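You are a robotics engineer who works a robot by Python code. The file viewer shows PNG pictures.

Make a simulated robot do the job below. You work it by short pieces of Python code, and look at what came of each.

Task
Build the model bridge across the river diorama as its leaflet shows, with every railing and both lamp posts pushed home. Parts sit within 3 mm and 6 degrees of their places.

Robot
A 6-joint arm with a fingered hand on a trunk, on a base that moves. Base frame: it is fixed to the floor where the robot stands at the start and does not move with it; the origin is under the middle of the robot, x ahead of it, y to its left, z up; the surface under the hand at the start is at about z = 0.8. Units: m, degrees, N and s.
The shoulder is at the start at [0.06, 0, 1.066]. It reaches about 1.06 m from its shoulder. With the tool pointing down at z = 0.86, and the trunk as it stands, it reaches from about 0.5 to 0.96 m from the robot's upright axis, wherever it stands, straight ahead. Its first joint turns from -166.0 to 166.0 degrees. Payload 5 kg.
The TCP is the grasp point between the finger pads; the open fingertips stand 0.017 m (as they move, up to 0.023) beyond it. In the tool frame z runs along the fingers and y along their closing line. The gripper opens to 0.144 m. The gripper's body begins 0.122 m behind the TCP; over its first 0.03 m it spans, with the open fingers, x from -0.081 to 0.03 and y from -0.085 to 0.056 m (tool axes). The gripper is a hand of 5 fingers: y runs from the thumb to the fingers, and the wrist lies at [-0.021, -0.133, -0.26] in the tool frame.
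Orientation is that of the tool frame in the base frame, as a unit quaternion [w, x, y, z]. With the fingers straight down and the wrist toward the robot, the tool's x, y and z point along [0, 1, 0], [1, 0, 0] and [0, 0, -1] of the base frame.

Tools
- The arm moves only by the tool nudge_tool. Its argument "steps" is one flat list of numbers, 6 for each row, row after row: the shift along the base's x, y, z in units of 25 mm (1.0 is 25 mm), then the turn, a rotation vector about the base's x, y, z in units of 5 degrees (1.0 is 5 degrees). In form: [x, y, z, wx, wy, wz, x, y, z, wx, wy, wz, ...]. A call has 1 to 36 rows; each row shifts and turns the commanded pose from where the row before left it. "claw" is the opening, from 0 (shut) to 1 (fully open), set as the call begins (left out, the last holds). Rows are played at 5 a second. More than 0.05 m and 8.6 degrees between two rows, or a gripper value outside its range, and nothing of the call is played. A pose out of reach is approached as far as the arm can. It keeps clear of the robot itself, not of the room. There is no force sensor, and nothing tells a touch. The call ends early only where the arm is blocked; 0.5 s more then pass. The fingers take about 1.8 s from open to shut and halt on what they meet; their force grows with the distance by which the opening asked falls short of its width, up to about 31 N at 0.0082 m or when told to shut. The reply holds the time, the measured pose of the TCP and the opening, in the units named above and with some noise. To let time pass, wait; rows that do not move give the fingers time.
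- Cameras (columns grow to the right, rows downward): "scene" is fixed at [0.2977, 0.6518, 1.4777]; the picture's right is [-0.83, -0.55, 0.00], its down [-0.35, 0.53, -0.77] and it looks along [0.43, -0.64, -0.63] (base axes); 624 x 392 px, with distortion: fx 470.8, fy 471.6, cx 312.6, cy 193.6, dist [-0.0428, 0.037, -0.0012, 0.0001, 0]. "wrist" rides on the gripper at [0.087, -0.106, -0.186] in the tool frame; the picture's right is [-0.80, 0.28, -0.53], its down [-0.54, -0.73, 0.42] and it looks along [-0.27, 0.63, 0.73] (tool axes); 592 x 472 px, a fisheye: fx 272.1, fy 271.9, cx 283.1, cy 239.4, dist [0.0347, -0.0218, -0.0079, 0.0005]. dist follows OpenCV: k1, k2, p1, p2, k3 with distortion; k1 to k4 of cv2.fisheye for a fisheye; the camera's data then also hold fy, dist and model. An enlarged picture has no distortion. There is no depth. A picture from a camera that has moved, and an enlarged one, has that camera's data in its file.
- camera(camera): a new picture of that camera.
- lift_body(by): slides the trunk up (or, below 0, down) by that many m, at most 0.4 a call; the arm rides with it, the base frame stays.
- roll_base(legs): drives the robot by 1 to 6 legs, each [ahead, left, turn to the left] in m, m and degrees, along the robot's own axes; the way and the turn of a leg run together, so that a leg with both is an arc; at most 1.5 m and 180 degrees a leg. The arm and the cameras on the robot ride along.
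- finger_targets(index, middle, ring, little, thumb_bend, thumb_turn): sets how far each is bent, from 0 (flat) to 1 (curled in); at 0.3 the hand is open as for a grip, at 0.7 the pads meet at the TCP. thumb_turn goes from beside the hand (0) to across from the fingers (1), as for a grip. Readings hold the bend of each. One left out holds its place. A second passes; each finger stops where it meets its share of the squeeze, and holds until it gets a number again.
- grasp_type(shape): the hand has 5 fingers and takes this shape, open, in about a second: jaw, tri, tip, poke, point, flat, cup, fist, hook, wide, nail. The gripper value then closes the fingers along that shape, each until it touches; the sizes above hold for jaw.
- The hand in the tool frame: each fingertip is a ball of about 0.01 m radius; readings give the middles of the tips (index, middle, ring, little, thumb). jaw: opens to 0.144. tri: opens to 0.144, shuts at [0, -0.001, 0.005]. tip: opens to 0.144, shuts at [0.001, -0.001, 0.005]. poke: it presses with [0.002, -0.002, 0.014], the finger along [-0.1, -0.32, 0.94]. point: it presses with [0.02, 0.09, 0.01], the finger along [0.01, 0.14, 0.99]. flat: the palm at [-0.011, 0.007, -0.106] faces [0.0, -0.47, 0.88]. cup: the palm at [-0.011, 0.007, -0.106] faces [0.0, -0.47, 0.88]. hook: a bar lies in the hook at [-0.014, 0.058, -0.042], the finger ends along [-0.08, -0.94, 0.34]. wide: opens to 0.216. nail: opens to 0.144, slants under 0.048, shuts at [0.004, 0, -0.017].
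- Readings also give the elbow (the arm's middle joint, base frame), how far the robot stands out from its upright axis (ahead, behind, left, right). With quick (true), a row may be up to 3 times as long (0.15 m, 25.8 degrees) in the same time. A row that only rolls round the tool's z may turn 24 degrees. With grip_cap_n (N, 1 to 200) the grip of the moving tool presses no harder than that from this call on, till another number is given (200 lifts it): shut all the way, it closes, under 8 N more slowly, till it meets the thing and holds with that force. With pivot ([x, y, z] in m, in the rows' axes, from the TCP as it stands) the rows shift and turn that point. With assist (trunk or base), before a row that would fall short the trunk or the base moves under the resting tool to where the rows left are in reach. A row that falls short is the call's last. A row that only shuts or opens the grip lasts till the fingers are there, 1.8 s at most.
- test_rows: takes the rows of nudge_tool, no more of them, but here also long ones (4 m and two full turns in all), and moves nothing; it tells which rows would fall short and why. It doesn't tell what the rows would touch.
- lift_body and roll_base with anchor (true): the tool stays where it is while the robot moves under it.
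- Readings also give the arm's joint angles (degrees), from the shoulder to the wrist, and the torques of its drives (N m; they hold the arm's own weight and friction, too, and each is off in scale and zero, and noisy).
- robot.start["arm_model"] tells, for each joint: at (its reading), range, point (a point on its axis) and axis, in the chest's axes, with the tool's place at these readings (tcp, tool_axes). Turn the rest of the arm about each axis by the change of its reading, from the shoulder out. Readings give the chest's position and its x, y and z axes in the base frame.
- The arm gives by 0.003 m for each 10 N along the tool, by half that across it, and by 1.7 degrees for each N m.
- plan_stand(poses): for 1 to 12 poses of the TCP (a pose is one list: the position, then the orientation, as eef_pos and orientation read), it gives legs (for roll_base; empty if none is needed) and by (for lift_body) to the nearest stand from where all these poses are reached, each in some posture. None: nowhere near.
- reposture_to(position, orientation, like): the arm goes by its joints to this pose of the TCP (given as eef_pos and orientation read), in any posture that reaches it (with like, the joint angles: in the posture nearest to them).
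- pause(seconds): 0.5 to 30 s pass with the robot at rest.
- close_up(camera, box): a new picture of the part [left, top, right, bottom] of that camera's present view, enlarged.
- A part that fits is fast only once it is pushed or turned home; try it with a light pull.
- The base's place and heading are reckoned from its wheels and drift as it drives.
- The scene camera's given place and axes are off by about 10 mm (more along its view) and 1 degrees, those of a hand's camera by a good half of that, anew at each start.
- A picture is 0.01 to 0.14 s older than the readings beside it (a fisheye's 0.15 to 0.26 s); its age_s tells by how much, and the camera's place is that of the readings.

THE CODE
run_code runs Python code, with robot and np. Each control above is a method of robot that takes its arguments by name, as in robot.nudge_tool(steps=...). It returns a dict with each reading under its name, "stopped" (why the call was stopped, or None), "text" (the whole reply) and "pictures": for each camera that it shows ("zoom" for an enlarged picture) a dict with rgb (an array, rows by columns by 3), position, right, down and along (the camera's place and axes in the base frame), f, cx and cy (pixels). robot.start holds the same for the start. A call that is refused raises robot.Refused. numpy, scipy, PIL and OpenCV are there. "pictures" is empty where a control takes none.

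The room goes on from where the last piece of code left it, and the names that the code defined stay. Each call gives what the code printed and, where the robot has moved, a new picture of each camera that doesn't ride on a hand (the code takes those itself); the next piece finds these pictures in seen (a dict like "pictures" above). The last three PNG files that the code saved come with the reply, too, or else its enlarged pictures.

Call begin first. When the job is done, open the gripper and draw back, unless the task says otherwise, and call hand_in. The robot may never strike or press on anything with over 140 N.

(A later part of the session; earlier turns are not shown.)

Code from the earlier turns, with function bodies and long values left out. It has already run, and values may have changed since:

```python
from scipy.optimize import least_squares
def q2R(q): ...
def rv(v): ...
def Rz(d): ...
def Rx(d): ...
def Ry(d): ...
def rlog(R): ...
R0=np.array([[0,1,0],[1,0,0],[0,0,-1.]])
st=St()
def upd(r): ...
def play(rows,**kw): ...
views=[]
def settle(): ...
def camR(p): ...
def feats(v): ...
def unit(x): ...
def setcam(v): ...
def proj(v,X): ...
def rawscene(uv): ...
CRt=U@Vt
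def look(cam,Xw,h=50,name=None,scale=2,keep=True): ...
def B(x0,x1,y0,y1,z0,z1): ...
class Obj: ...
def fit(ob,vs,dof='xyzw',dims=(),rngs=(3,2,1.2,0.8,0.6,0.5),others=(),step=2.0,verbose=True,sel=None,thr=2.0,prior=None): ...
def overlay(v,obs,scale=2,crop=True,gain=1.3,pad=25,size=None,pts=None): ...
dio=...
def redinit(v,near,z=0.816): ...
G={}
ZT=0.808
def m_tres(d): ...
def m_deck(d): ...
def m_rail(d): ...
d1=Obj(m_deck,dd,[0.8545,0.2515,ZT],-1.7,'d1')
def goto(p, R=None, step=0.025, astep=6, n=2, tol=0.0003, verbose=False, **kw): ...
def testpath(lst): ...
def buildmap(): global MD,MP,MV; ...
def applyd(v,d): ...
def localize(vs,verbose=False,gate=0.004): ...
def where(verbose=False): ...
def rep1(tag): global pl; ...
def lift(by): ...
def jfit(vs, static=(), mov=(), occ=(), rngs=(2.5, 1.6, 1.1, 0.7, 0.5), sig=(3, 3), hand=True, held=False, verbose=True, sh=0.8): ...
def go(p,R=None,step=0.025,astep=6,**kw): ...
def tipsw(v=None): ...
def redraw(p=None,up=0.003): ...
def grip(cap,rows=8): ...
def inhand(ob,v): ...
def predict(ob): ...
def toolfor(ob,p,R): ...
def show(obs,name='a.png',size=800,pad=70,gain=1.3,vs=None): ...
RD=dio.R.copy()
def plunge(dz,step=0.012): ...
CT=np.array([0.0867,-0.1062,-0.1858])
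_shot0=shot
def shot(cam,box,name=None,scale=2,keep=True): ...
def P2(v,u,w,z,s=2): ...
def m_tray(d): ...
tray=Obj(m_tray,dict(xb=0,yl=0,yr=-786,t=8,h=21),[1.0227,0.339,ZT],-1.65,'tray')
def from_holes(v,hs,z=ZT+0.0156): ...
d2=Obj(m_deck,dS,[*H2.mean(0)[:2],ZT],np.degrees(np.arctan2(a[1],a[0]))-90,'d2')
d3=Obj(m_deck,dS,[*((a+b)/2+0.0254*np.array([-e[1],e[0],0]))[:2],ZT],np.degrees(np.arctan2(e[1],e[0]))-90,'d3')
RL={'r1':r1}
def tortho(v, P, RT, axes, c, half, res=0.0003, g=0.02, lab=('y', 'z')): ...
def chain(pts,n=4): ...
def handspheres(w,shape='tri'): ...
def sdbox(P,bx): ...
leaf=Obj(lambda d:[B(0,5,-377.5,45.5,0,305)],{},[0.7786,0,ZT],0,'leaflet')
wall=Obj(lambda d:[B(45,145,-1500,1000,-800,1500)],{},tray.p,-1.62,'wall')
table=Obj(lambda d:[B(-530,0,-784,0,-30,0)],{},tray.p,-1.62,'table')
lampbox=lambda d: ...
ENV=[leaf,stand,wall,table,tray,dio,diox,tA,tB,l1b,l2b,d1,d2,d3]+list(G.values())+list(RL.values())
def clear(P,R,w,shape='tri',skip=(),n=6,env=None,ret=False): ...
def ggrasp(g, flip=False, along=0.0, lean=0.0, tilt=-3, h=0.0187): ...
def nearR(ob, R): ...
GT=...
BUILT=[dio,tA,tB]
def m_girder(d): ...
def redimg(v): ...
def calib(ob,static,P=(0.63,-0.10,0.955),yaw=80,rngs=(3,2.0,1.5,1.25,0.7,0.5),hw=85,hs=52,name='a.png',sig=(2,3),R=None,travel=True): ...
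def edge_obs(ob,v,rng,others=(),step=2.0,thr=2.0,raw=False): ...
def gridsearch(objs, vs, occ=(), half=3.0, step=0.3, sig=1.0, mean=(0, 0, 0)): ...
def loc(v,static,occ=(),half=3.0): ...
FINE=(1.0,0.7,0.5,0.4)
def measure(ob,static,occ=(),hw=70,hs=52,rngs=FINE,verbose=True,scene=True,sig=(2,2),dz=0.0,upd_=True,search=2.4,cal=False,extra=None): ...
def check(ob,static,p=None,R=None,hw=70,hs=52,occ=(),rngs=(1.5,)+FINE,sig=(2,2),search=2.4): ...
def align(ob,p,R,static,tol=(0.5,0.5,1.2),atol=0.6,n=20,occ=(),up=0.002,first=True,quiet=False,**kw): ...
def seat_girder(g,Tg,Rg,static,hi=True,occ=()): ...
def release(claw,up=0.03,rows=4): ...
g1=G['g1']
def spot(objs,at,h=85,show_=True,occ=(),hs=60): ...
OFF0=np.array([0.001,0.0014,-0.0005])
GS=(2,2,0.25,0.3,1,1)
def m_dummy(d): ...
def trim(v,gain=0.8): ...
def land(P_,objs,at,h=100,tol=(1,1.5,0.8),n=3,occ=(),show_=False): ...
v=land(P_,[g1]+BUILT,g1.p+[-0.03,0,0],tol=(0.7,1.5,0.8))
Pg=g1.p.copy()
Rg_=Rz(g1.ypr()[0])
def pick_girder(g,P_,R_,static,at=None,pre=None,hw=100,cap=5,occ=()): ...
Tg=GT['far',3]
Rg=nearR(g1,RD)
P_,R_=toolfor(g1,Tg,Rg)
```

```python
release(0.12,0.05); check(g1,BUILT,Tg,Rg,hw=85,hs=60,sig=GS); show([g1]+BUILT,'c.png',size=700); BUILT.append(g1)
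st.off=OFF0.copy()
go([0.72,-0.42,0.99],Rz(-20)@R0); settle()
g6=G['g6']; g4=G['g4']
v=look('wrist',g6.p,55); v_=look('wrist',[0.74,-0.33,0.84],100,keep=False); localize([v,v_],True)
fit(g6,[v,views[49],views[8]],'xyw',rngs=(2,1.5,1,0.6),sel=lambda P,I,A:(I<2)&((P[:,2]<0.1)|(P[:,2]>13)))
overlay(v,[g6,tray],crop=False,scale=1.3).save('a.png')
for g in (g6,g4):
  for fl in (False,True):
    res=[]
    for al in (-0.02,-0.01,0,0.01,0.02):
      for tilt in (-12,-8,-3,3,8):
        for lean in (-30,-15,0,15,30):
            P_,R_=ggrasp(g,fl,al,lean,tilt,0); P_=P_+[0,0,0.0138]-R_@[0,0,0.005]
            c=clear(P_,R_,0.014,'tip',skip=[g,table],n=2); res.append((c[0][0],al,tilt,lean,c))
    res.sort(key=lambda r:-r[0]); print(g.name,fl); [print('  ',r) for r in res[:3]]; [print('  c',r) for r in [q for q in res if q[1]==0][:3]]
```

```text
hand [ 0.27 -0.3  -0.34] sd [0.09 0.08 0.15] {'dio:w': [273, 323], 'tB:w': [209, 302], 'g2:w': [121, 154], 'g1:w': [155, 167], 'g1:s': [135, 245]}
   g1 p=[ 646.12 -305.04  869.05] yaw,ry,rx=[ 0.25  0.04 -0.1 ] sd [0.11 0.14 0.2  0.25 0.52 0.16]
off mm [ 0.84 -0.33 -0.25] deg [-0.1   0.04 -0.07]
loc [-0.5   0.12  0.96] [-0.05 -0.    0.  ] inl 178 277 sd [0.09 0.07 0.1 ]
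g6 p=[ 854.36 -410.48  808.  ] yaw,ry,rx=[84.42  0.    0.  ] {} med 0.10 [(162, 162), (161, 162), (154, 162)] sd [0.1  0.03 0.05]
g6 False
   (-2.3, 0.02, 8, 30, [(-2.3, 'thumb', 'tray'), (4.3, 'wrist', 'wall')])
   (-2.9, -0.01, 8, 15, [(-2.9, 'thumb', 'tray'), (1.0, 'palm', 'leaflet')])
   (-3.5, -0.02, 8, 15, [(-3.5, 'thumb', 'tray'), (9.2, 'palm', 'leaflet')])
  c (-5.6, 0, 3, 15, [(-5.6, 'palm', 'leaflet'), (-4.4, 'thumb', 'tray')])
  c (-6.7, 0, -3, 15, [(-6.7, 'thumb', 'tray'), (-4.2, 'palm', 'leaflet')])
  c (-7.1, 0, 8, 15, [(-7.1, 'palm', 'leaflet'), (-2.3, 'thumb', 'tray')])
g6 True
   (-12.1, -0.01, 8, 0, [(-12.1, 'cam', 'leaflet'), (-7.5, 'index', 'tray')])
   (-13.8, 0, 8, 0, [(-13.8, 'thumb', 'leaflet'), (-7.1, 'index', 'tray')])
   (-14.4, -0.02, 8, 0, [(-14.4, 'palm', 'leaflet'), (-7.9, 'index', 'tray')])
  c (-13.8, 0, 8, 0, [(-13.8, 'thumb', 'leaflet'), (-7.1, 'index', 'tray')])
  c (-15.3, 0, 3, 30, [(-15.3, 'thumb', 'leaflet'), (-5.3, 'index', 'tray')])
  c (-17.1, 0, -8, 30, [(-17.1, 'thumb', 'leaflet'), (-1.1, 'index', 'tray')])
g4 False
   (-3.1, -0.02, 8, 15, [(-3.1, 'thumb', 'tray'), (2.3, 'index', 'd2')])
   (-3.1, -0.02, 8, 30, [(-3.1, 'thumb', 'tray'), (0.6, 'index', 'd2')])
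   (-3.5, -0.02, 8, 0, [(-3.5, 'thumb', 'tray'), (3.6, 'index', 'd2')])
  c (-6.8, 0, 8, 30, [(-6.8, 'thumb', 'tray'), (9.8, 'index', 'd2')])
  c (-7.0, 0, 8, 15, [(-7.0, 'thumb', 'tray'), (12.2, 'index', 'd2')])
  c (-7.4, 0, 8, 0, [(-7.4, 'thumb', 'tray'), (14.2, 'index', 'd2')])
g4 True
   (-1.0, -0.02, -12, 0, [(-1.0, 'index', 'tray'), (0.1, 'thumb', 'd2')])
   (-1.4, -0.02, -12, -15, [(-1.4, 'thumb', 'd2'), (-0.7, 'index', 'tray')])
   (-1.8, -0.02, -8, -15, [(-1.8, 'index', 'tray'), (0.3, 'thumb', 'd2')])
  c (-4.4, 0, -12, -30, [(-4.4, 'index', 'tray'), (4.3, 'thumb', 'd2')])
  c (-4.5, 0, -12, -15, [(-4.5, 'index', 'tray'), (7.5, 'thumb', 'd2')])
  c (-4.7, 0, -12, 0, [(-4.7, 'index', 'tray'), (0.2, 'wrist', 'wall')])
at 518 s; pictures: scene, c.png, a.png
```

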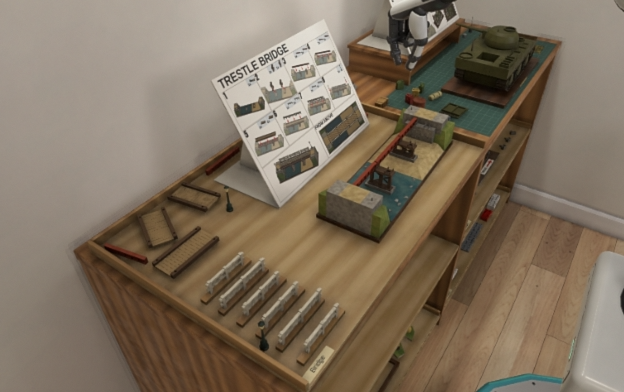

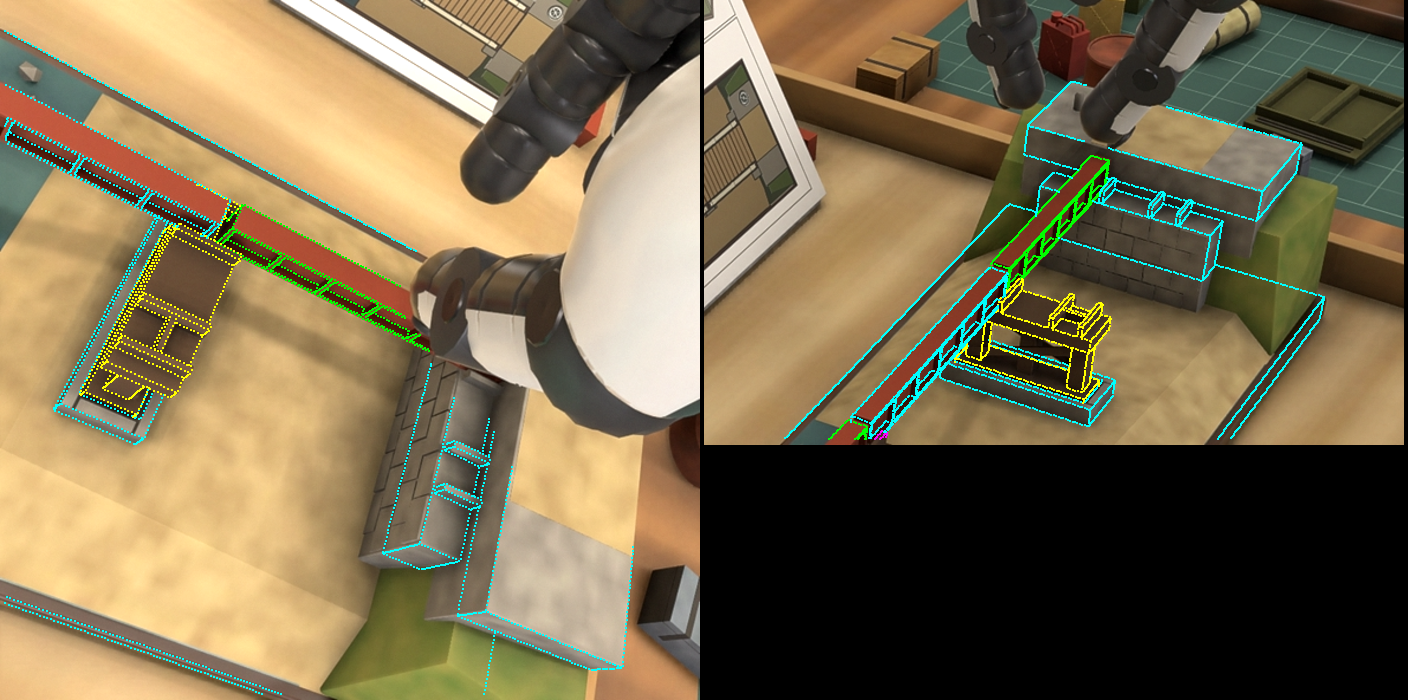

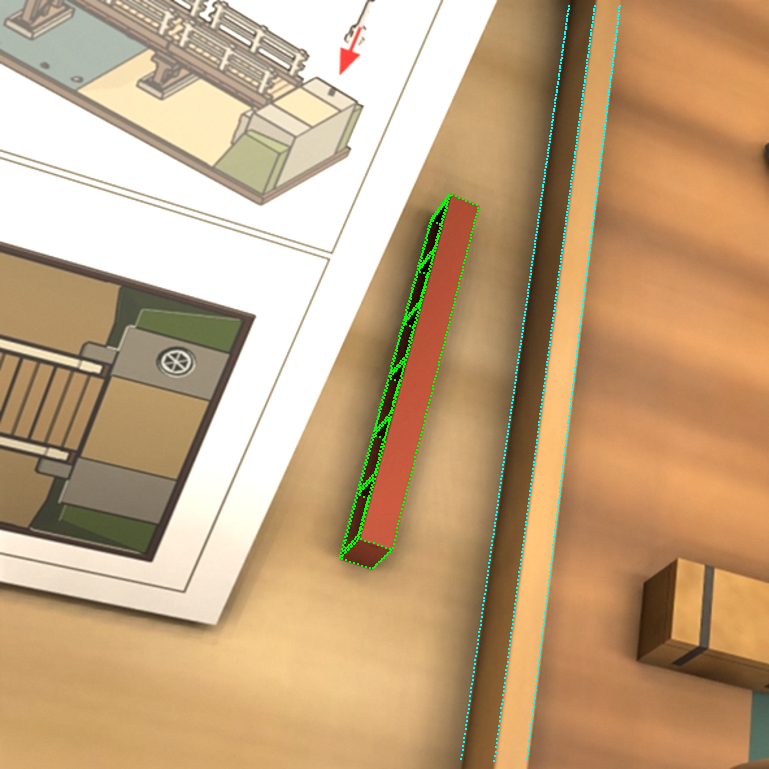

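```python
AM=robot.start['arm_model']; JI=[0,1,3,4,5,6]
def fk(q,chest=None,yaw=0):
    Rm=np.eye(3); t=np.zeros(3); pts=[]
    for i in JI:
        a=np.array(AM['axis'][i]); p=np.array(AM['point'][i]); pts.append(Rm@p+t)
        Q=rv(unit(a)*np.radians(q[i]-AM['at'][i])); t=Rm@(p-Q@p)+t; Rm=Rm@Q
    c=np.array([0.0008,0.0004,1.065]) if chest is None else np.array(chest); Y=Rz(yaw)
    return c+Y@(Rm@np.array(AM['tcp'])+t),Y@Rm@np.array(AM['tool_axes']).T,c+np.array(pts)@Y.T
LO=np.array([r[0] for r in AM['range']]);HI=np.array([r[1] for r in AM['range']])
def ik(P,R,q0,chest=None,yaw=0):
    q=np.array(q0,float)
    def res(x):
        q[JI]=x; p,Q,_=fk(q,chest,yaw); return np.r_[(p-P)*1000,np.degrees(rlog(Q@R.T))*3,(x-np.array(q0)[JI])*0.002]
    s=least_squares(res,np.clip(q[JI],LO[JI]+.1,HI[JI]-.1),bounds=(LO[JI],HI[JI]),max_nfev=60); r=res(s.x); return q.copy(),float(np.linalg.norm(r[:6]))
def ikpath(lst,q0=None,chest=None,yaw=0):
    q=st.q if q0 is None else q0; p,R,_=fk(q,chest,yaw); worst=0
    for P_,R_ in lst:
        n=max(1,int(np.degrees(np.linalg.norm(rlog(R_@R.T)))/20+np.linalg.norm(P_-p)/0.15))
        for t in np.arange(1,n+1)/n:
            q,e=ik(p+(P_-p)*t,rv(rlog(R_@R.T)*t)@R,q,chest,yaw); worst=max(worst,e)
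        p,R=np.array(P_),R_
    return np.round(q,0),round(worst,1)
p,R,pts=fk(st.q); print(p,st.p,np.degrees(rlog(R@st.R.T)),pts)
wall.fn=lambda d:[B(42,145,-1500,1000,-800,1500)]
def egrasp(g,flip=False,lean=0):
    R=g.R@Rz(-90 if not flip else 90)@Rx(lean)@R0; return g.p+[0,0,0.0119]-R@[0,-0.0008,0.0053],R
for lean in (0,8,15,22):
    P_,R_=egrasp(g6,False,lean); print(lean,clear(P_,R_,0.112,'tip',skip=[g6,table],n=4),ikpath([(P_,R_)]))
for n,uv,z in [('riser top',(347,45),0.86),('riser foot',(349,75),0.80),('crate',(381,101),0.825),('drum',(415,97),0.84)]:
    o,d=rawscene(uv); print(n,o+d*(z-o[2])/d[2])
```

```text
[ 0.7194 -0.4207  0.993 ] [ 0.7212 -0.4214  0.9911] [-0.0419 -0.0572 -0.1508] [[ 0.0605  0.      0.8936]
 [ 0.0604 -0.0001  1.0653]
 [ 0.2612 -0.1511  1.3173]
 [ 0.3707 -0.2333  1.3226]
 [ 0.5868 -0.3955  1.2532]
 [ 0.6264 -0.4098  1.1973]]
0 [(2.9, 'palm', 'leaflet'), (14.9, 'index', 'tray'), (18.1, 'thumb', 'stand'), (70.7, 'thumb', 'diox')] (array([ 32.,  82.,   0.,  12.,   4.,  60., -50.]), 7.4)
8 [(13.3, 'index', 'tray'), (15.8, 'thumb', 'leaflet'), (18.3, 'thumb', 'stand'), (70.5, 'thumb', 'diox')] (array([ 35.,  83.,   0.,  12.,  11.,  62., -53.]), 16.3)
15 [(11.5, 'index', 'tray'), (16.0, 'thumb', 'leaflet'), (18.5, 'nailT', 'stand'), (70.5, 'thumb', 'diox')] (array([ 36.,  84.,   0.,  12.,  17.,  63., -54.]), 24.3)
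22 [(9.5, 'index', 'tray'), (16.2, 'thumb', 'leaflet'), (17.6, 'nailT', 'stand'), (70.5, 'thumb', 'diox')] (array([ 38.,  85.,   0.,  12.,  23.,  65., -55.]), 32.4)
riser top [ 1.0566 -0.7312  0.86  ]
riser foot [ 0.9949 -0.6408  0.8   ]
crate [ 0.8036 -0.4894  0.825 ]
drum [ 0.7198 -0.5377  0.84  ]
at 518 s; pictures: none, as the robot has not moved
```

```python
st.CR=np.eye(3); st.Ct=np.zeros(3)
def upd(r):
    st.r=r; st.p=st.CR@np.array(r['eef_pos'])+st.Ct; st.R=st.CR@q2R(r['orientation']); st.w=r['grip_width']; st.tips=np.array(r['fingertips']); st.q=np.array(r['joint angles']); st.tau=np.array(r['joint torques'])
    if r.get('stopped'): print('STOPPED:',r['stopped'])
    return r
def mkrows(p0,Ra,p1,Rb,step,astep):
    d=st.CR.T@(np.array(p1)-p0); w=st.CR.T@rlog(Rb@Ra.T)
    n=int(max(1,np.ceil(np.linalg.norm(d)/step-1e-6),np.ceil(np.degrees(np.linalg.norm(w))/astep-1e-6)))
    return [list(d/n/0.025)+list(np.degrees(w)/n/5)]*n
def shot(cam,box,name=None,scale=2,keep=True):
    p=_shot0(cam,box,name,scale,keep)
    if cam=='wrist':
        p['position']=st.CR@np.array(p['position'])+st.Ct
        for k in ('right','down','along'): p[k]=st.CR@np.array(p[k])
        p['eR']=camR(p)@CRt.T; p['eef']=np.array(p['position'])-p['eR']@CT
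    return p
def regpose(v,gate=0.03):
    # free 6-dof fit of one wrist picture to the feature map
    setcam(v); v['o0'],v['R0']=v['o'],v['R']; feats(v)
    S=v['des']@MD.T; j=S.argmax(1); s=S.max(1); uv=proj(v,MP[j]); dz=(MP[j]-v['o'])@v['R'][:,2]
    ok=(s>0.93)&(np.linalg.norm(uv-v['kp'],axis=1)<gate*v['f']/np.maximum(dz,0.1)); X_,u=MP[j][ok],v['kp'][ok]; d=np.zeros(6)
    def res(d): applyd(v,d); return (proj(v,X_)-u).ravel()
    for c in (10,3,1,0.5): d=least_squares(res,d,loss='cauchy',f_scale=c,x_scale=1e-3).x
    e=np.linalg.norm(res(d).reshape(-1,2),axis=1); return d,int((e<0.8).sum())
def register(poses):
    A=[];Bp=[];W=[]
    for P_,R_ in poses:
        go(P_,R_); settle(); v=shot('wrist',[130,110,330,310],keep=False); d,n=regpose(v); print(np.round(d[:3]*1000,2),np.round(np.degrees(d[3:]),3),n,'vs cmd',np.round((v['P']-st.tp)*1000,2))
        if n>40: A.append(v['eef']); Bp.append(v['eef']+d[:3]); W.append(d[3:])
    A,Bp=np.array(A),np.array(Bp); Q=rv(np.mean(W,0)); t=Bp.mean(0)-Q@A.mean(0)
    st.CR=Q@st.CR; st.Ct=Q@st.Ct+t; st.cp=Q@st.cp+t; st.cR=Q@st.cR; st.tp=Q@st.tp+t; st.tR=Q@st.tR; settle()
    print('correction',np.degrees(rlog(st.CR)),st.Ct*1000)
def drive(legs):
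    d0=(st.cp-st.p); r=upd(robot.roll_base(legs=legs)); settle(); print(st.r['robot x, y, heading'],st.r['chest position'])
    st.cp=st.p+OFF0; st.cR=st.R.copy(); st.off=OFF0.copy(); st.tp=st.p.copy(); st.tR=st.R.copy()
def chest(): return st.CR@np.array(st.r['chest position'])+st.Ct
for c in ([0.11,0,1.065],):
    for nm,(P_,R_) in dict(g6=egrasp(g6,False,8),stage=([0.741,-0.3,0.826],Rz(90)@R0),near1=([0.61,-0.08,0.888],R0),cal=([0.63,-0.1,0.945],Rz(80)@R0),near3=([0.61,-0.3,0.888],R0)).items(): print(nm,ikpath([(np.array(P_),R_)],chest=c))
go([0.60,-0.2,1.02],R0)
drive([[0.11,0,0]])
REG=[([0.68,-0.1,0.99],Rz(-10)@R0),([0.68,-0.3,0.99],Rz(-10)@R0),([0.66,-0.2,1.0],Rz(-30)@R0),([0.70,-0.36,0.99],Rz(0)@R0)]
register(REG)
```

```text
g6 (array([ 40.,  59.,   0.,  56.,  25.,  51., -68.]), 0.0)
stage (array([  36.,   64.,    0.,   46.,   -9.,  115., -168.]), 0.0)
near1 (array([ 18.,  -4.,   0., 141.,  52.,  15., -73.]), 0.0)
cal (array([  27.,   18.,    0.,  104.,   11.,   88., -148.]), 0.0)
near3 (array([  46.,   13.,    0.,  120.,   46.,   37., -101.]), 0.0)
[0.1106, 0.0005, 0.3] [0.111, -0.0011, 1.0644]
[-0.91  0.56 -0.99] [-0.06   0.057 -0.028] 304 vs cmd [-0.29 -2.91 -1.28]
[-0.72  1.32  0.68] [ 0.062 -0.025  0.004] 352 vs cmd [-2.07 -1.87 -2.52]
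[-0.69  0.27  0.57] [ 0.088  0.062 -0.044] 390 vs cmd [-2.85 -0.89 -1.47]
[-1.11 -0.58 -0.77] [0.078 0.047 0.143] 276 vs cmd [-1.09 -3.34 -0.34]
correction [0.042  0.0354 0.0189] [-1.5525  0.8933  0.4708]
at 535 s; pictures: scene, 952_zoom.png, 955_zoom.png, 958_zoom.png
```

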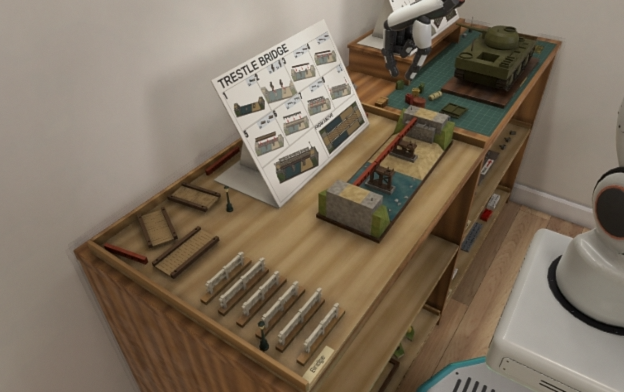

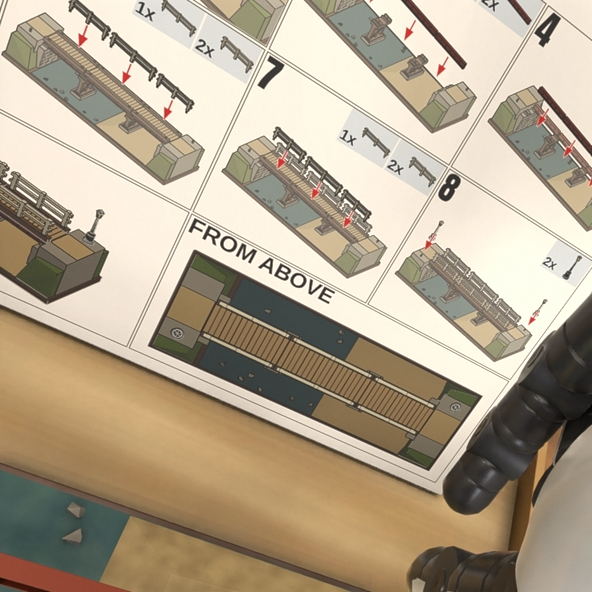

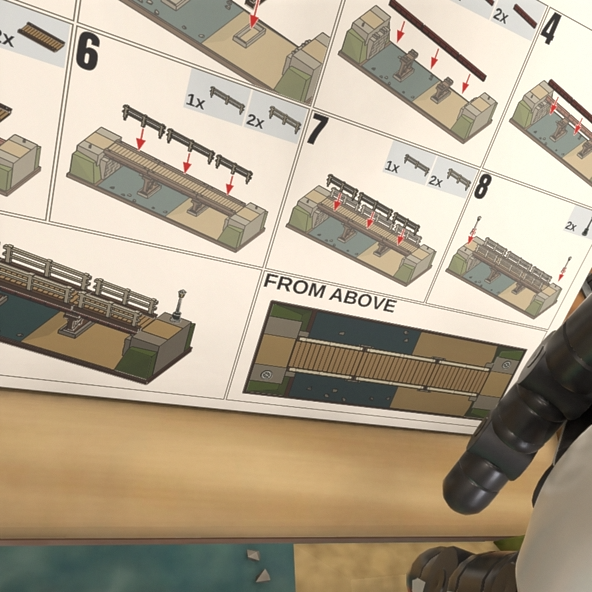

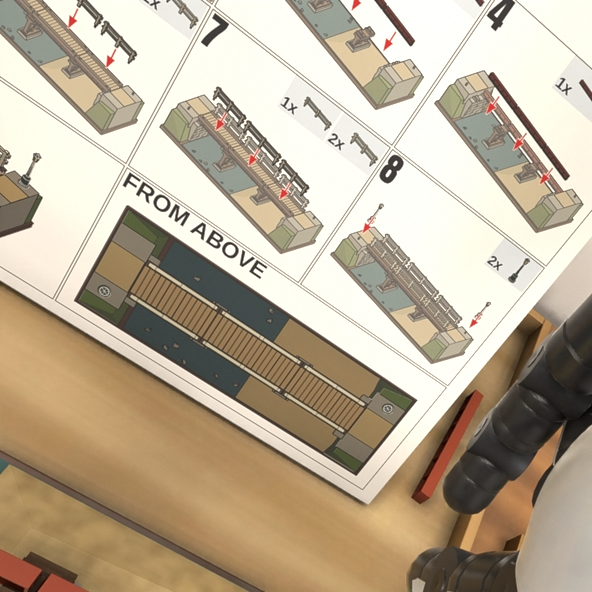

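```python
OFF0=OFF0+[0.0007,0.0026,0.0013]; st.off=OFF0.copy()
P_,R_=egrasp(g6,False,8)
Rs=Ry(-12)@Rz(90)@R0
print(testpath([(P_+[-0.03,-0.03,0.16],R_),(P_,R_),(P_+[-0.03,-0.03,0.14],R_),([0.70,-0.3,0.98],Rz(20)@R0),([0.71,-0.17,0.96],Rs),([0.74,-0.17,0.826],Rs)]))
for dz in (0.02,0.05,0.08,0.12,0.16): print(clear(P_+[-0.19*dz,-0.19*dz,dz],R_,0.112,'tip',skip=[g6,table],n=2))
go([0.74,-0.43,0.99],R_,claw=0.76); go(P_+[-0.03,-0.03,0.16]); go(P_+[-0.004,-0.004,0.04],step=0.012); go(P_+[0,0,0.016],step=0.008); settle()
v=spot([g6,tray,dio],g6.p+[-0.03,0.0,0],100,occ=[leaf])
```

```text
every row is in reach
fingertips at the last pose, as now bent (base frame): [[0.74, -0.155, 0.82], [0.739, -0.179, 0.895], [0.758, -0.184, 0.91], [0.772, -0.186, 0.922], [0.741, -0.194, 0.822]]
[(13.5, 'index', 'tray'), (21.7, 'thumb', 'leaflet')]
[(30.0, 'nailI', 'tray'), (34.3, 'palm', 'leaflet')]
[(46.1, 'palm', 'leaflet'), (57.6, 'nailI', 'tray')]
[(54.4, 'index', 'leaflet'), (91.4, 'nailT', 'dio')]
[(58.6, 'index', 'leaflet'), (113.1, 'nailT', 'dio')]
landed [1.17 0.7  1.33] read [0.4 1.8 0.7] sd [0.35 0.16 0.41] {'g6:w': [176, 247], 'tray:w': [182, 211]}
at 543 s; pictures: scene, a.png
```

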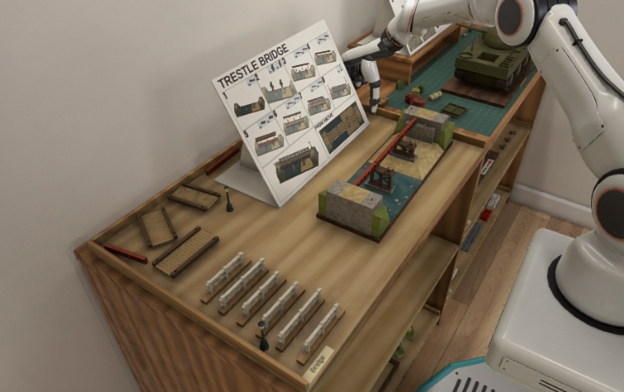

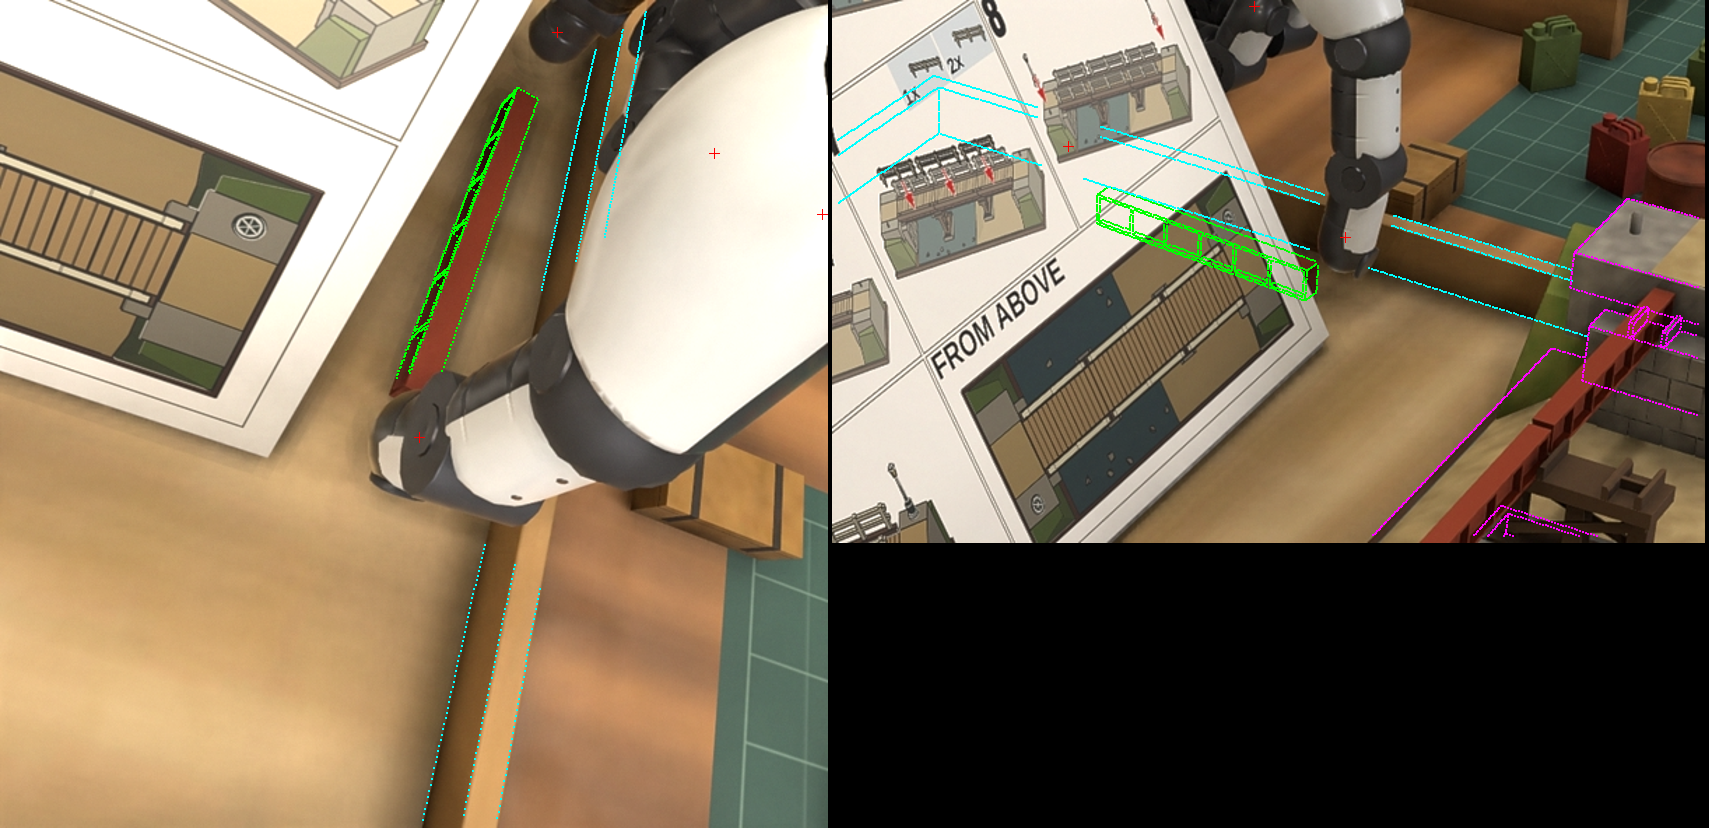

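```python
trim(v); v=land(P_,[g6,tray,dio],g6.p+[-0.03,0,0],tol=(1.5,0.8,0.8),occ=[leaf])
inhand(g6,v); grip(4)
go(st.tp+[0,0,0.015],step=0.004); go(st.tp+[-0.01,-0.01,0.04],step=0.008); settle()
measure(g6,[tray,dio],hw=100,rngs=(1.5,)+FINE,scene=False,occ=[leaf],sig=(1,2)); print(g6.hp*1000,st.w); show([g6],pad=60)
Sg=np.array([0.741,-0.17,ZT]); Ps,Rs=toolfor(g6,Sg,Rz(0)); print(clear(Ps,Rs,0.112,'tip',skip=[g6,table],n=4),np.degrees(rlog(Rs@R0.T)))
print(testpath([([0.78,-0.43,0.97],R_),([0.70,-0.3,0.99],Rz(-40)@R_),(Ps+[-0.02,0,0.14],Rs),(Ps,Rs)]))
```

```text
landed [ 0.43 -0.71  0.51] read [0.3 1.  1. ] sd [0.33 0.16 0.42] {'g6:w': [191, 255], 'tray:w': [120, 184]}
width 0.0947 tips [[-0.0001, 0.0581, 0.0059], [-0.011, -0.0053, -0.0786], [0.0004, -0.0591, 0.0038]]
hand [ 0.65 -1.34  1.01] sd [0.55 0.21 0.54] {'tray:w': [190, 206], 'g6:w': [215, 243]}
   g6 p=[ 845.38 -420.35  862.67] yaw,ry,rx=[84.44  0.34 -0.06] sd [0.45 0.26 0.8  0.5  0.64 0.17]
[-1.3505  0.3513 17.7167] 0.0941
[(7.3, 'little', 'g2'), (25.6, 'little', 'tA'), (27.3, 'index', 'stand'), (28.2, 'thumb', 'dio')] [  6.6093  -6.6417 -89.8345]
every row is in reach
fingertips at the last pose, as now bent (base frame): [[0.741, -0.232, 0.82], [0.717, -0.168, 0.901], [0.691, -0.164, 0.908], [0.674, -0.163, 0.913], [0.741, -0.114, 0.822]]
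at 551 s; pictures: scene, a.png
```

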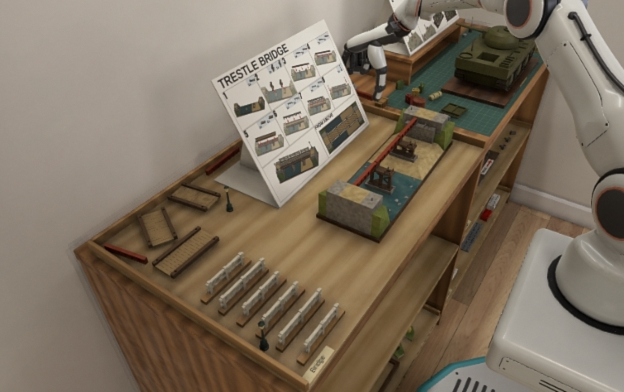

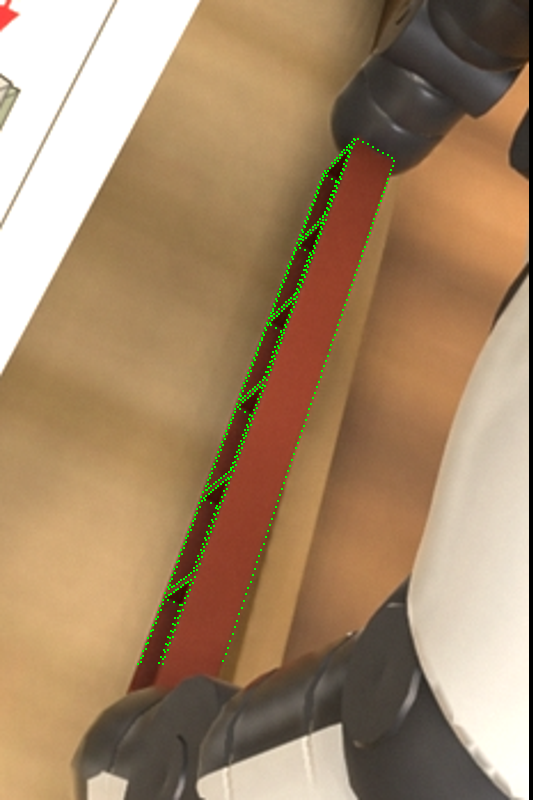

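```python
def pathclear(lst,w,shape='tip',skip=(),held=None,start=None):
    p,R=start or (st.tp,st.tR); out=[]
    for P_,R_ in lst:
        P_=np.array(P_,float); n=int(max(2,np.linalg.norm(P_-p)/0.015,np.degrees(np.linalg.norm(rlog(R_@R.T)))/6)); m=[]
        for t in np.arange(1,n+1)/n:
            pp=p+(P_-p)*t; RR=rv(rlog(R_@R.T)*t)@R; m.append(clear(pp,RR,w,shape,skip=list(skip)+[table]+([held] if held else []),n=1)[0])
            if held is not None:
                b=held.bx(); lo,hi=b[:,:3].min(0),b[:,3:].max(0); C=np.array([[x,y,z] for x in (lo[0],hi[0]) for y in np.linspace(lo[1],hi[1],7) for z in (lo[2],hi[2])])/1000
                C=(C@held.hR.T+held.hp)@RR.T+pp
                m+=[(round(float(sdbox((C-o.p)@o.R*1000,o.bx()).min()),1),'held',o.name) for o in ENV if o is not held and o is not table and o not in skip]
        out.append(min(m)); p,R=P_,R_
    return out
def route(lst,step=0.02,astep=5,**kw):
    for P_,R_ in lst:
        r=go(P_,R_,step=step,astep=astep,**kw)
        if r.get('stopped') or np.linalg.norm(st.p-st.tp)>0.008: print('route stopped at',st.p,r['text'][-400:]); return False
    return True
Sg=np.array([0.72,0.125,ZT]); Ps,Rs=toolfor(g6,Sg,Rz(0))
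path=[([0.80,-0.44,0.97],R_),([0.70,-0.35,0.99],Rz(-20)@R_),([0.70,0.0,0.99],Rz(-60)@R_),(Ps+[0,0,0.12],Rs),(Ps+[0,0,0.012],Rs)]
print(pathclear(path,0.1,held=g6)); t=testpath(path); print(t.split('\n')[0])
if t.startswith('every') and route(path):
    settle(); measure(g6,[dio]+list(RL.values())+[d1],hw=110,rngs=(1.5,)+FINE,hs=60); print(g6.hp*1000); show([g6],pad=60)
```

```text
[(40.2, 'held', 'leaflet'), (49.3, 'index', 'leaflet'), (84.6, 'held', 'dio'), (66.4, 'nailI', 'dio'), (8.5, 'thumb', 'r2')]
every row is in reach
hand [-0.12 -1.69 -0.46] sd [0.13 0.1  0.34] {'dio:w': [8, 69], 'r1:w': [71, 72], 'r2:w': [83, 96], 'r3:w': [9, 9], 'g6:w': [196, 246], 'g6:s': [175, 205]}
   g6 p=[721.14 123.88 820.23] yaw,ry,rx=[-0.29  0.7  -0.51] sd [0.09 0.19 0.37 0.24 0.43 0.09]
[-1.0586  0.5432 18.1106]
at 564 s; pictures: scene, a.png
```

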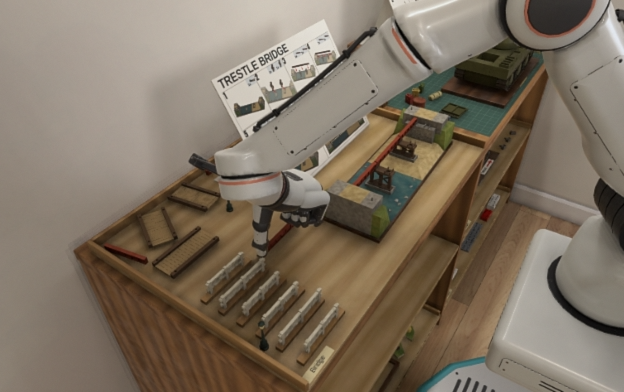

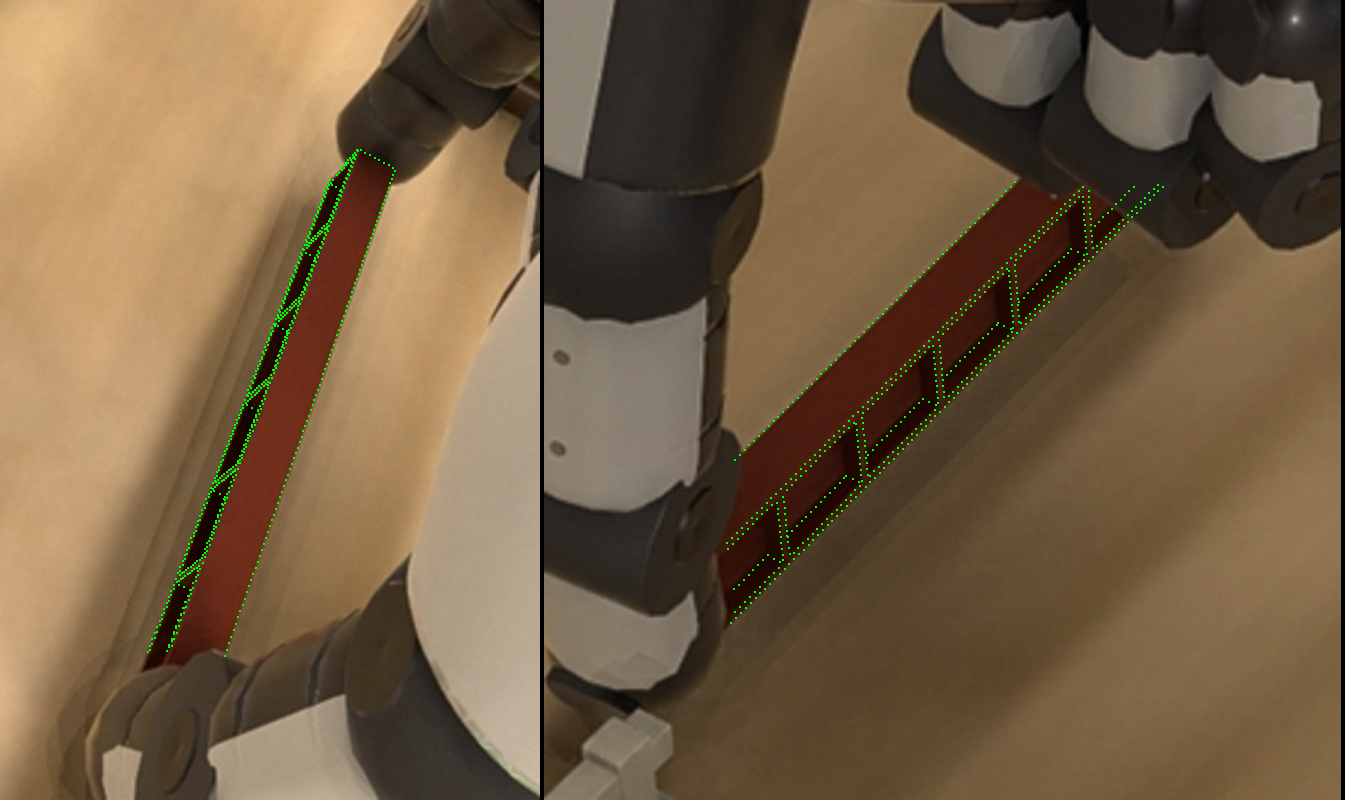

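```python
go(st.tp+[0,-0.012,0],step=0.006); plunge(0.0122,step=0.004); Pg=g6.p+[0,-0.012,0]; Pg[2]=ZT
release(0.76,0.05); go(st.tp+[0,0,0.06]); go([0.72,0.10,0.92],Ry(-3)@R0,claw=0.115); settle()
FLAT=(3,3,0.1,0.05,0.05,3); LOOSE=lambda: [r for r in RL.values()]+[d1,d2,d3]
check(g6,[dio]+LOOSE(),Pg,Rz(0),hw=110,sig=FLAT,rngs=(2,1.5)+FINE); g6.p[2]=ZT; show([g6],'c.png',pad=60)
P_,R_=ggrasp(g6,False,0.0,tilt=-3,h=0.0186); print(clear(P_,R_,0.018,'tip',skip=[g6]))
pick_girder(g6,P_,R_,[dio]+LOOSE(),at=g6.p+[-0.01,0.05,0],hw=110)
go(st.tp+[0,0,0.11],step=0.012); st.off=OFF0.copy()
path=[([0.66,-0.02,0.96],Rz(30)@R0),([0.63,-0.1,0.945],Rz(80)@R0)]; print(testpath(path).split('\n')[0]); route(path)
calib(g6,BUILT,P=(0.63,-0.10,0.945),rngs=(2,1.5)+FINE,hw=95,name='b.png')
Tg=GT['near',3]; Rg=nearR(g6,RD); P_,R_=toolfor(g6,Tg,Rg); print(clear(P_,R_,0.017,'tip',skip=[g6]),testpath([(P_+[0,0,0.06],R_),(P_,R_)]).split('\n')[0])
```

```text
hand [ 0.54 -1.38 -0.71] sd [0.08 0.1  0.16] {'dio:w': [21, 73], 'r1:w': [247, 271], 'r2:w': [240, 280], 'r3:w': [114, 126], 'r4:w': [10, 13], 'd1:w': [71, 89], 'd3:w': [70, 118], 'g6:w': [182, 270], 'g6:s': [195, 270]}
   g6 p=[720.83 111.77 807.12] yaw,ry,rx=[-0.55 -0.    0.  ] sd [0.08 0.12 0.1  0.05 0.05 0.1 ]
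off mm [-0.31 -0.11 -0.88] deg [ 0.   -0.   -0.55]
[(0.4, 'nailT', 'table'), (36.5, 'little', 'diox'), (39.2, 'little', 'dio'), (51.7, 'ring', 'leaflet'), (65.4, 'ring', 'stand'), (79.5, 'thumb', 'r2')]
landed [ 0.49 -0.27  0.21] read [ 0.5  0.9 -0.4] sd [0.07 0.04 0.12] {'g6:w': [44, 125], 'dio:w': [15, 15], 'r1:w': [251, 268], 'r2:w': [278, 304], 'r3:w': [164, 171], 'r4:w': [27, 30], 'd1:w': [75, 80], 'd3:w': [158, 194]}
landed [-0.53  0.6   1.48] read [-1.1  1.6  1.3] sd [0.08 0.04 0.12] {'g6:w': [57, 132], 'dio:w': [11, 11], 'r1:w': [197, 238], 'r2:w': [271, 279], 'r3:w': [125, 133], 'r4:w': [14, 16], 'd1:w': [67, 68], 'd3:w': [149, 189]}
landed [ 0.29 -0.39  0.83] read [-0.1 -0.   1.8] sd [0.08 0.04 0.14] {'g6:w': [50, 129], 'dio:w': [10, 10], 'r1:w': [195, 238], 'r2:w': [275, 284], 'r3:w': [131, 138], 'r4:w': [17, 19], 'd1:w': [67, 68], 'd3:w': [154, 189]}
width 0.0 tips [[0.0017, 0.01, 0.0068], [-0.0118, -0.0041, -0.0803], [-0.0003, -0.0152, 0.0053]]
hand [ 0.21 -2.22 -0.15] sd [0.14 0.06 0.16] {'dio:w': [15, 22], 'r1:w': [122, 145], 'r2:w': [115, 119], 'd1:w': [3, 3], 'd3:w': [28, 47], 'g6:w': [97, 119], 'g6:s': [95, 125]}
   g6 p=[717.86 112.21 807.95] yaw,ry,rx=[ 1.93  0.34 -0.28] sd [0.38 0.21 0.62 0.78 0.66 0.44]
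[ 0.9252 -3.0677 19.9036]
every row is in reach
hand [-0.93 -0.38  0.25] sd [0.09 0.09 0.17] {'dio:w': [314, 352], 'tA:w': [283, 337], 'g3:w': [115, 191], 'g2:w': [132, 165], 'g6:w': [106, 126], 'g6:s': [170, 183]}
   g6 p=[ 629.16 -102.04  927.27] yaw,ry,rx=[82.41  3.19  0.43] sd [0.1  0.13 0.18 0.66 0.18 0.17]
hp [ 1.31 -2.78 19.23] hR [2.53 3.32 0.37] 0.0
[(0.6, 'index', 'g1'), (28.5, 'index', 'dio'), (34.2, 'thumb', 'tB'), (38.3, 'nailT', 'diox'), (45.1, 'index', 'g2'), (62.3, 'nailT', 'table')] every row is in reach
at 596 s; pictures: scene, c.png, b.png
```

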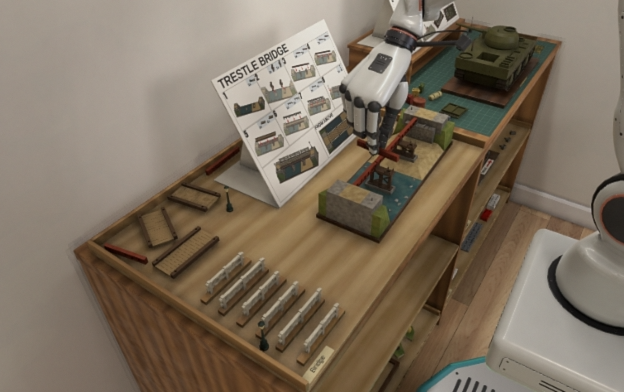

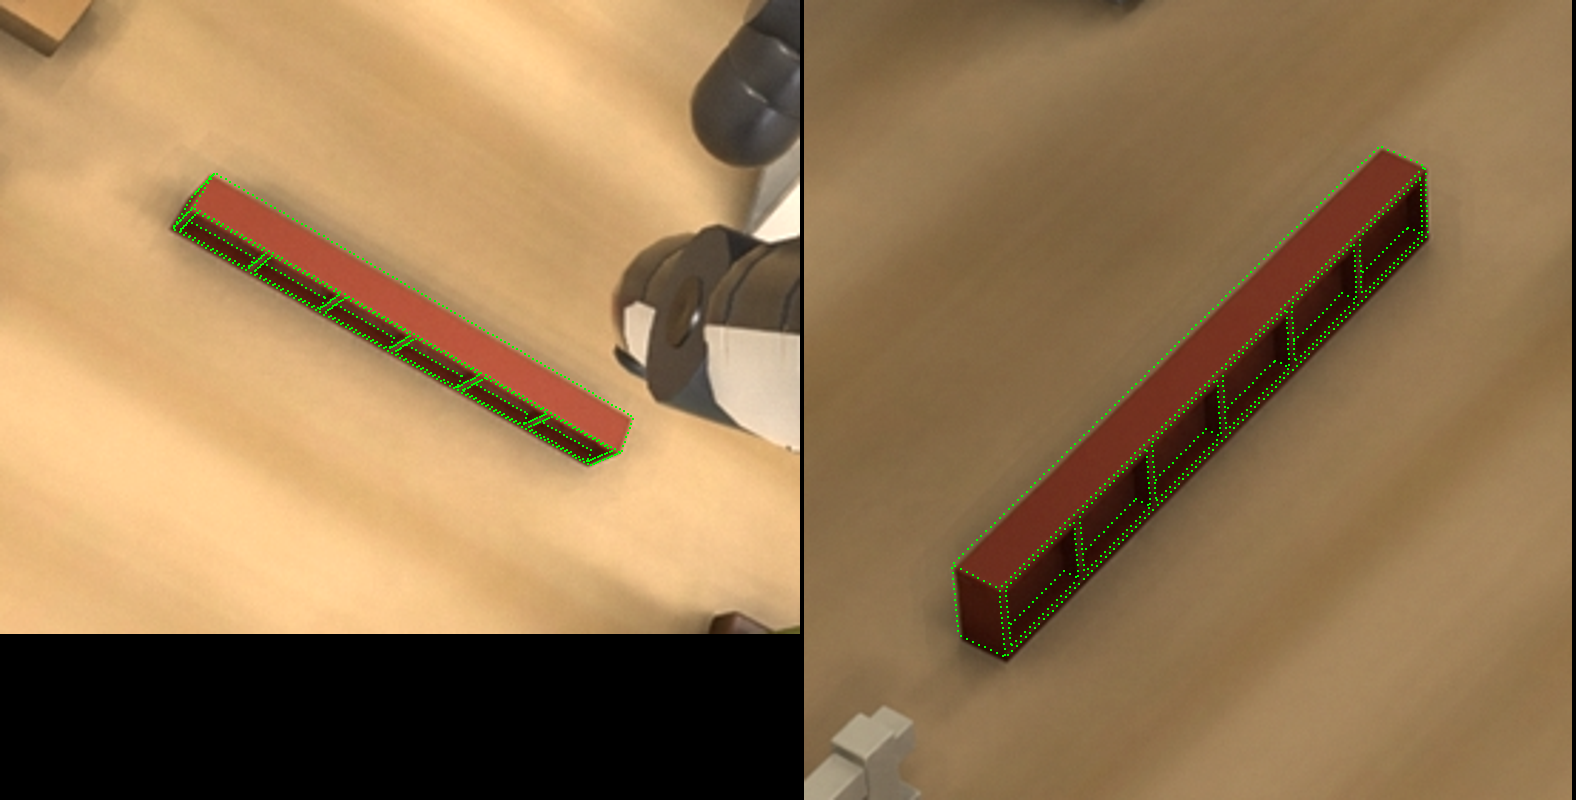

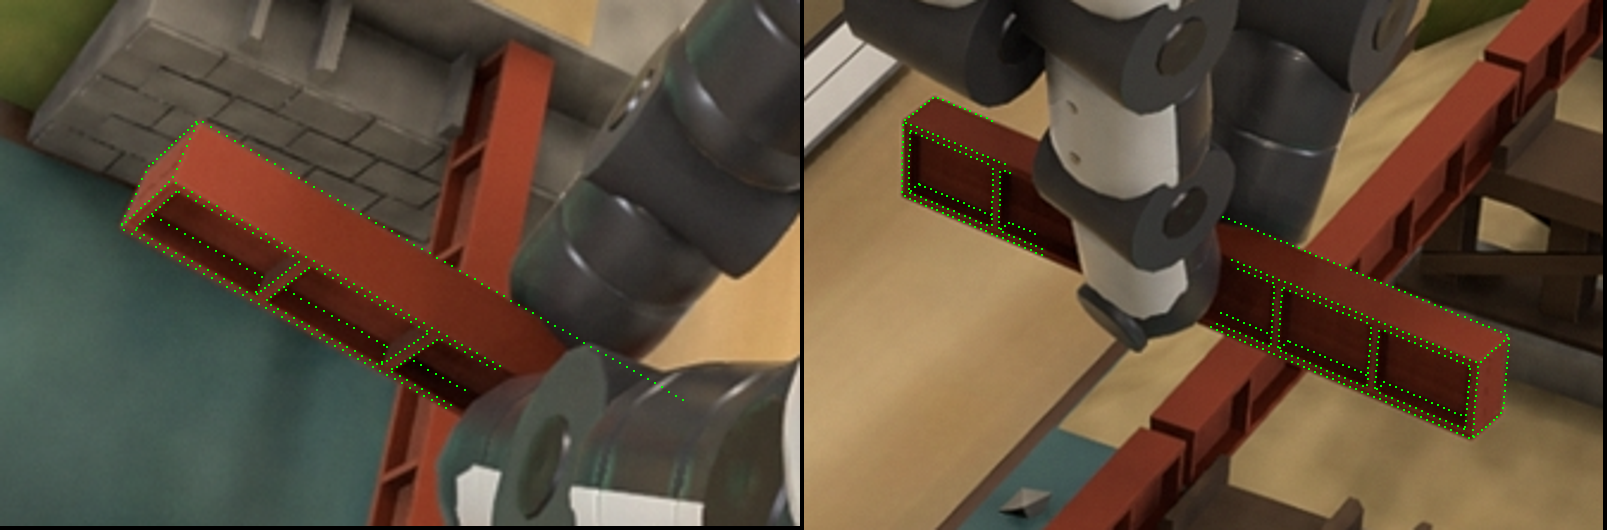

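```python
def release_girder(g,up=0.05):
    top=g.hp+g.hR@[0,0,0.012]; off=top[1]+0.0003; w=0.008+2*max(abs(off)+0.0003,0.0024); print('off',off*1000,'w',w)
    play([[0]*6]*4,claw=w/0.144); print(st.w,st.tips[[0,4]].tolist())
    go(st.tp+st.tR[:,1]*off*0.9,step=0.002); go(st.tp+[0,0,0.014],step=0.003); go(st.tp+[0,0,up-0.014],step=0.01); settle()
go(P_+[0,0,0.06],R_,astep=5); go(P_+[0,0,0.032],step=0.01)
ok=seat_girder(g6,Tg,Rg,BUILT); show([g6]+BUILT,size=800)
if ok and abs(g6.p-Tg)[2]<0.002:
    release_girder(g6); check(g6,BUILT,Tg,Rg,hw=85,hs=60,sig=GS); BUILT.append(g6); show(BUILT,'c.png',size=800)
```

```text
0 err [2.3  1.19 0.67] ang [-0.09 -0.34  0.09] hp [ 1.3 -2.8 19.2] [[142, 239], [236, 292], [100, 128], [110, 137], [105, 123], [69, 151]]
1 err [ 0.25 -0.44  0.88] ang [-0.09 -0.3   0.07] hp [ 1.3 -2.9 19.3] [[167, 236], [210, 295], [101, 128], [116, 140], [101, 115], [94, 147]]
0 err [0.99 0.14 0.7 ] ang [-0.23 -0.3   0.17] hp [ 1.3 -2.7 19.2] [[158, 238], [239, 287], [90, 129], [128, 138], [106, 123], [97, 151]]
1 err [ 0.85 -0.14 -0.77] ang [-0.06 -0.36  0.18] hp [ 1.3 -2.7 19.2] [[193, 237], [242, 288], [56, 127], [119, 130], [100, 122], [104, 150]]
2 err [ 0.85 -0.94 -0.93] ang [-0.13 -0.35  0.06] hp [ 1.3 -2.7 19.2] [[196, 239], [243, 289], [65, 127], [132, 140], [101, 124], [98, 151]]
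3 err [-1.83 -0.13  1.33] ang [-0.16 -0.68  0.48] hp [ 1.2 -3.3 19.3] [[199, 240], [250, 290], [52, 128], [124, 138], [69, 121], [68, 146]]
4 err [-0.34  0.21  0.45] ang [-0.18 -0.54  0.57] hp [ 1.2 -3.3 19.2] [[167, 239], [247, 288], [69, 129], [129, 138], [68, 121], [72, 148]]
5 err [ 0.42  0.41 -0.15] ang [-0.15  0.15 -0.05] hp [ 1.2 -3.2 19.2] [[164, 238], [245, 287], [87, 129], [129, 136], [102, 121], [102, 148]]
hand [ 0.22 -1.02 -1.14] sd [0.1  0.05 0.17] {'dio:w': [175, 220], 'tB:w': [222, 287], 'g2:w': [117, 124], 'g1:w': [121, 136], 'g6:w': [98, 113], 'g6:s': [90, 130]}
   g6 p=[ 611.52 -304.88  869.9 ] yaw,ry,rx=[ 0.46 -0.02 -0.11] sd [0.25 0.15 0.45 0.62 0.65 0.34]
seat [0.25 0.02 0.6 ] [ 1.306  -3.1768 18.9442] 0.0008
off -2.1754857051626915 w 0.012950971410325383
0.0129 [[0.0008, 0.0173, 0.0053], [-0.0011, -0.0177, 0.0052]]
hand [ 1.2  -0.56 -0.42] sd [0.12 0.09 0.19] {'dio:w': [177, 289], 'tB:w': [159, 284], 'g2:w': [145, 182], 'g1:w': [131, 192], 'g6:w': [158, 169], 'g6:s': [159, 250]}
   g6 p=[ 611.05 -304.91  870.49] yaw,ry,rx=[ 0.58 -0.11 -0.01] sd [0.1  0.14 0.19 0.24 0.47 0.14]
off mm [-0.22 -0.01  1.19] deg [-0.01 -0.11  0.27]
at 618 s; pictures: scene, a.png, c.png
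```

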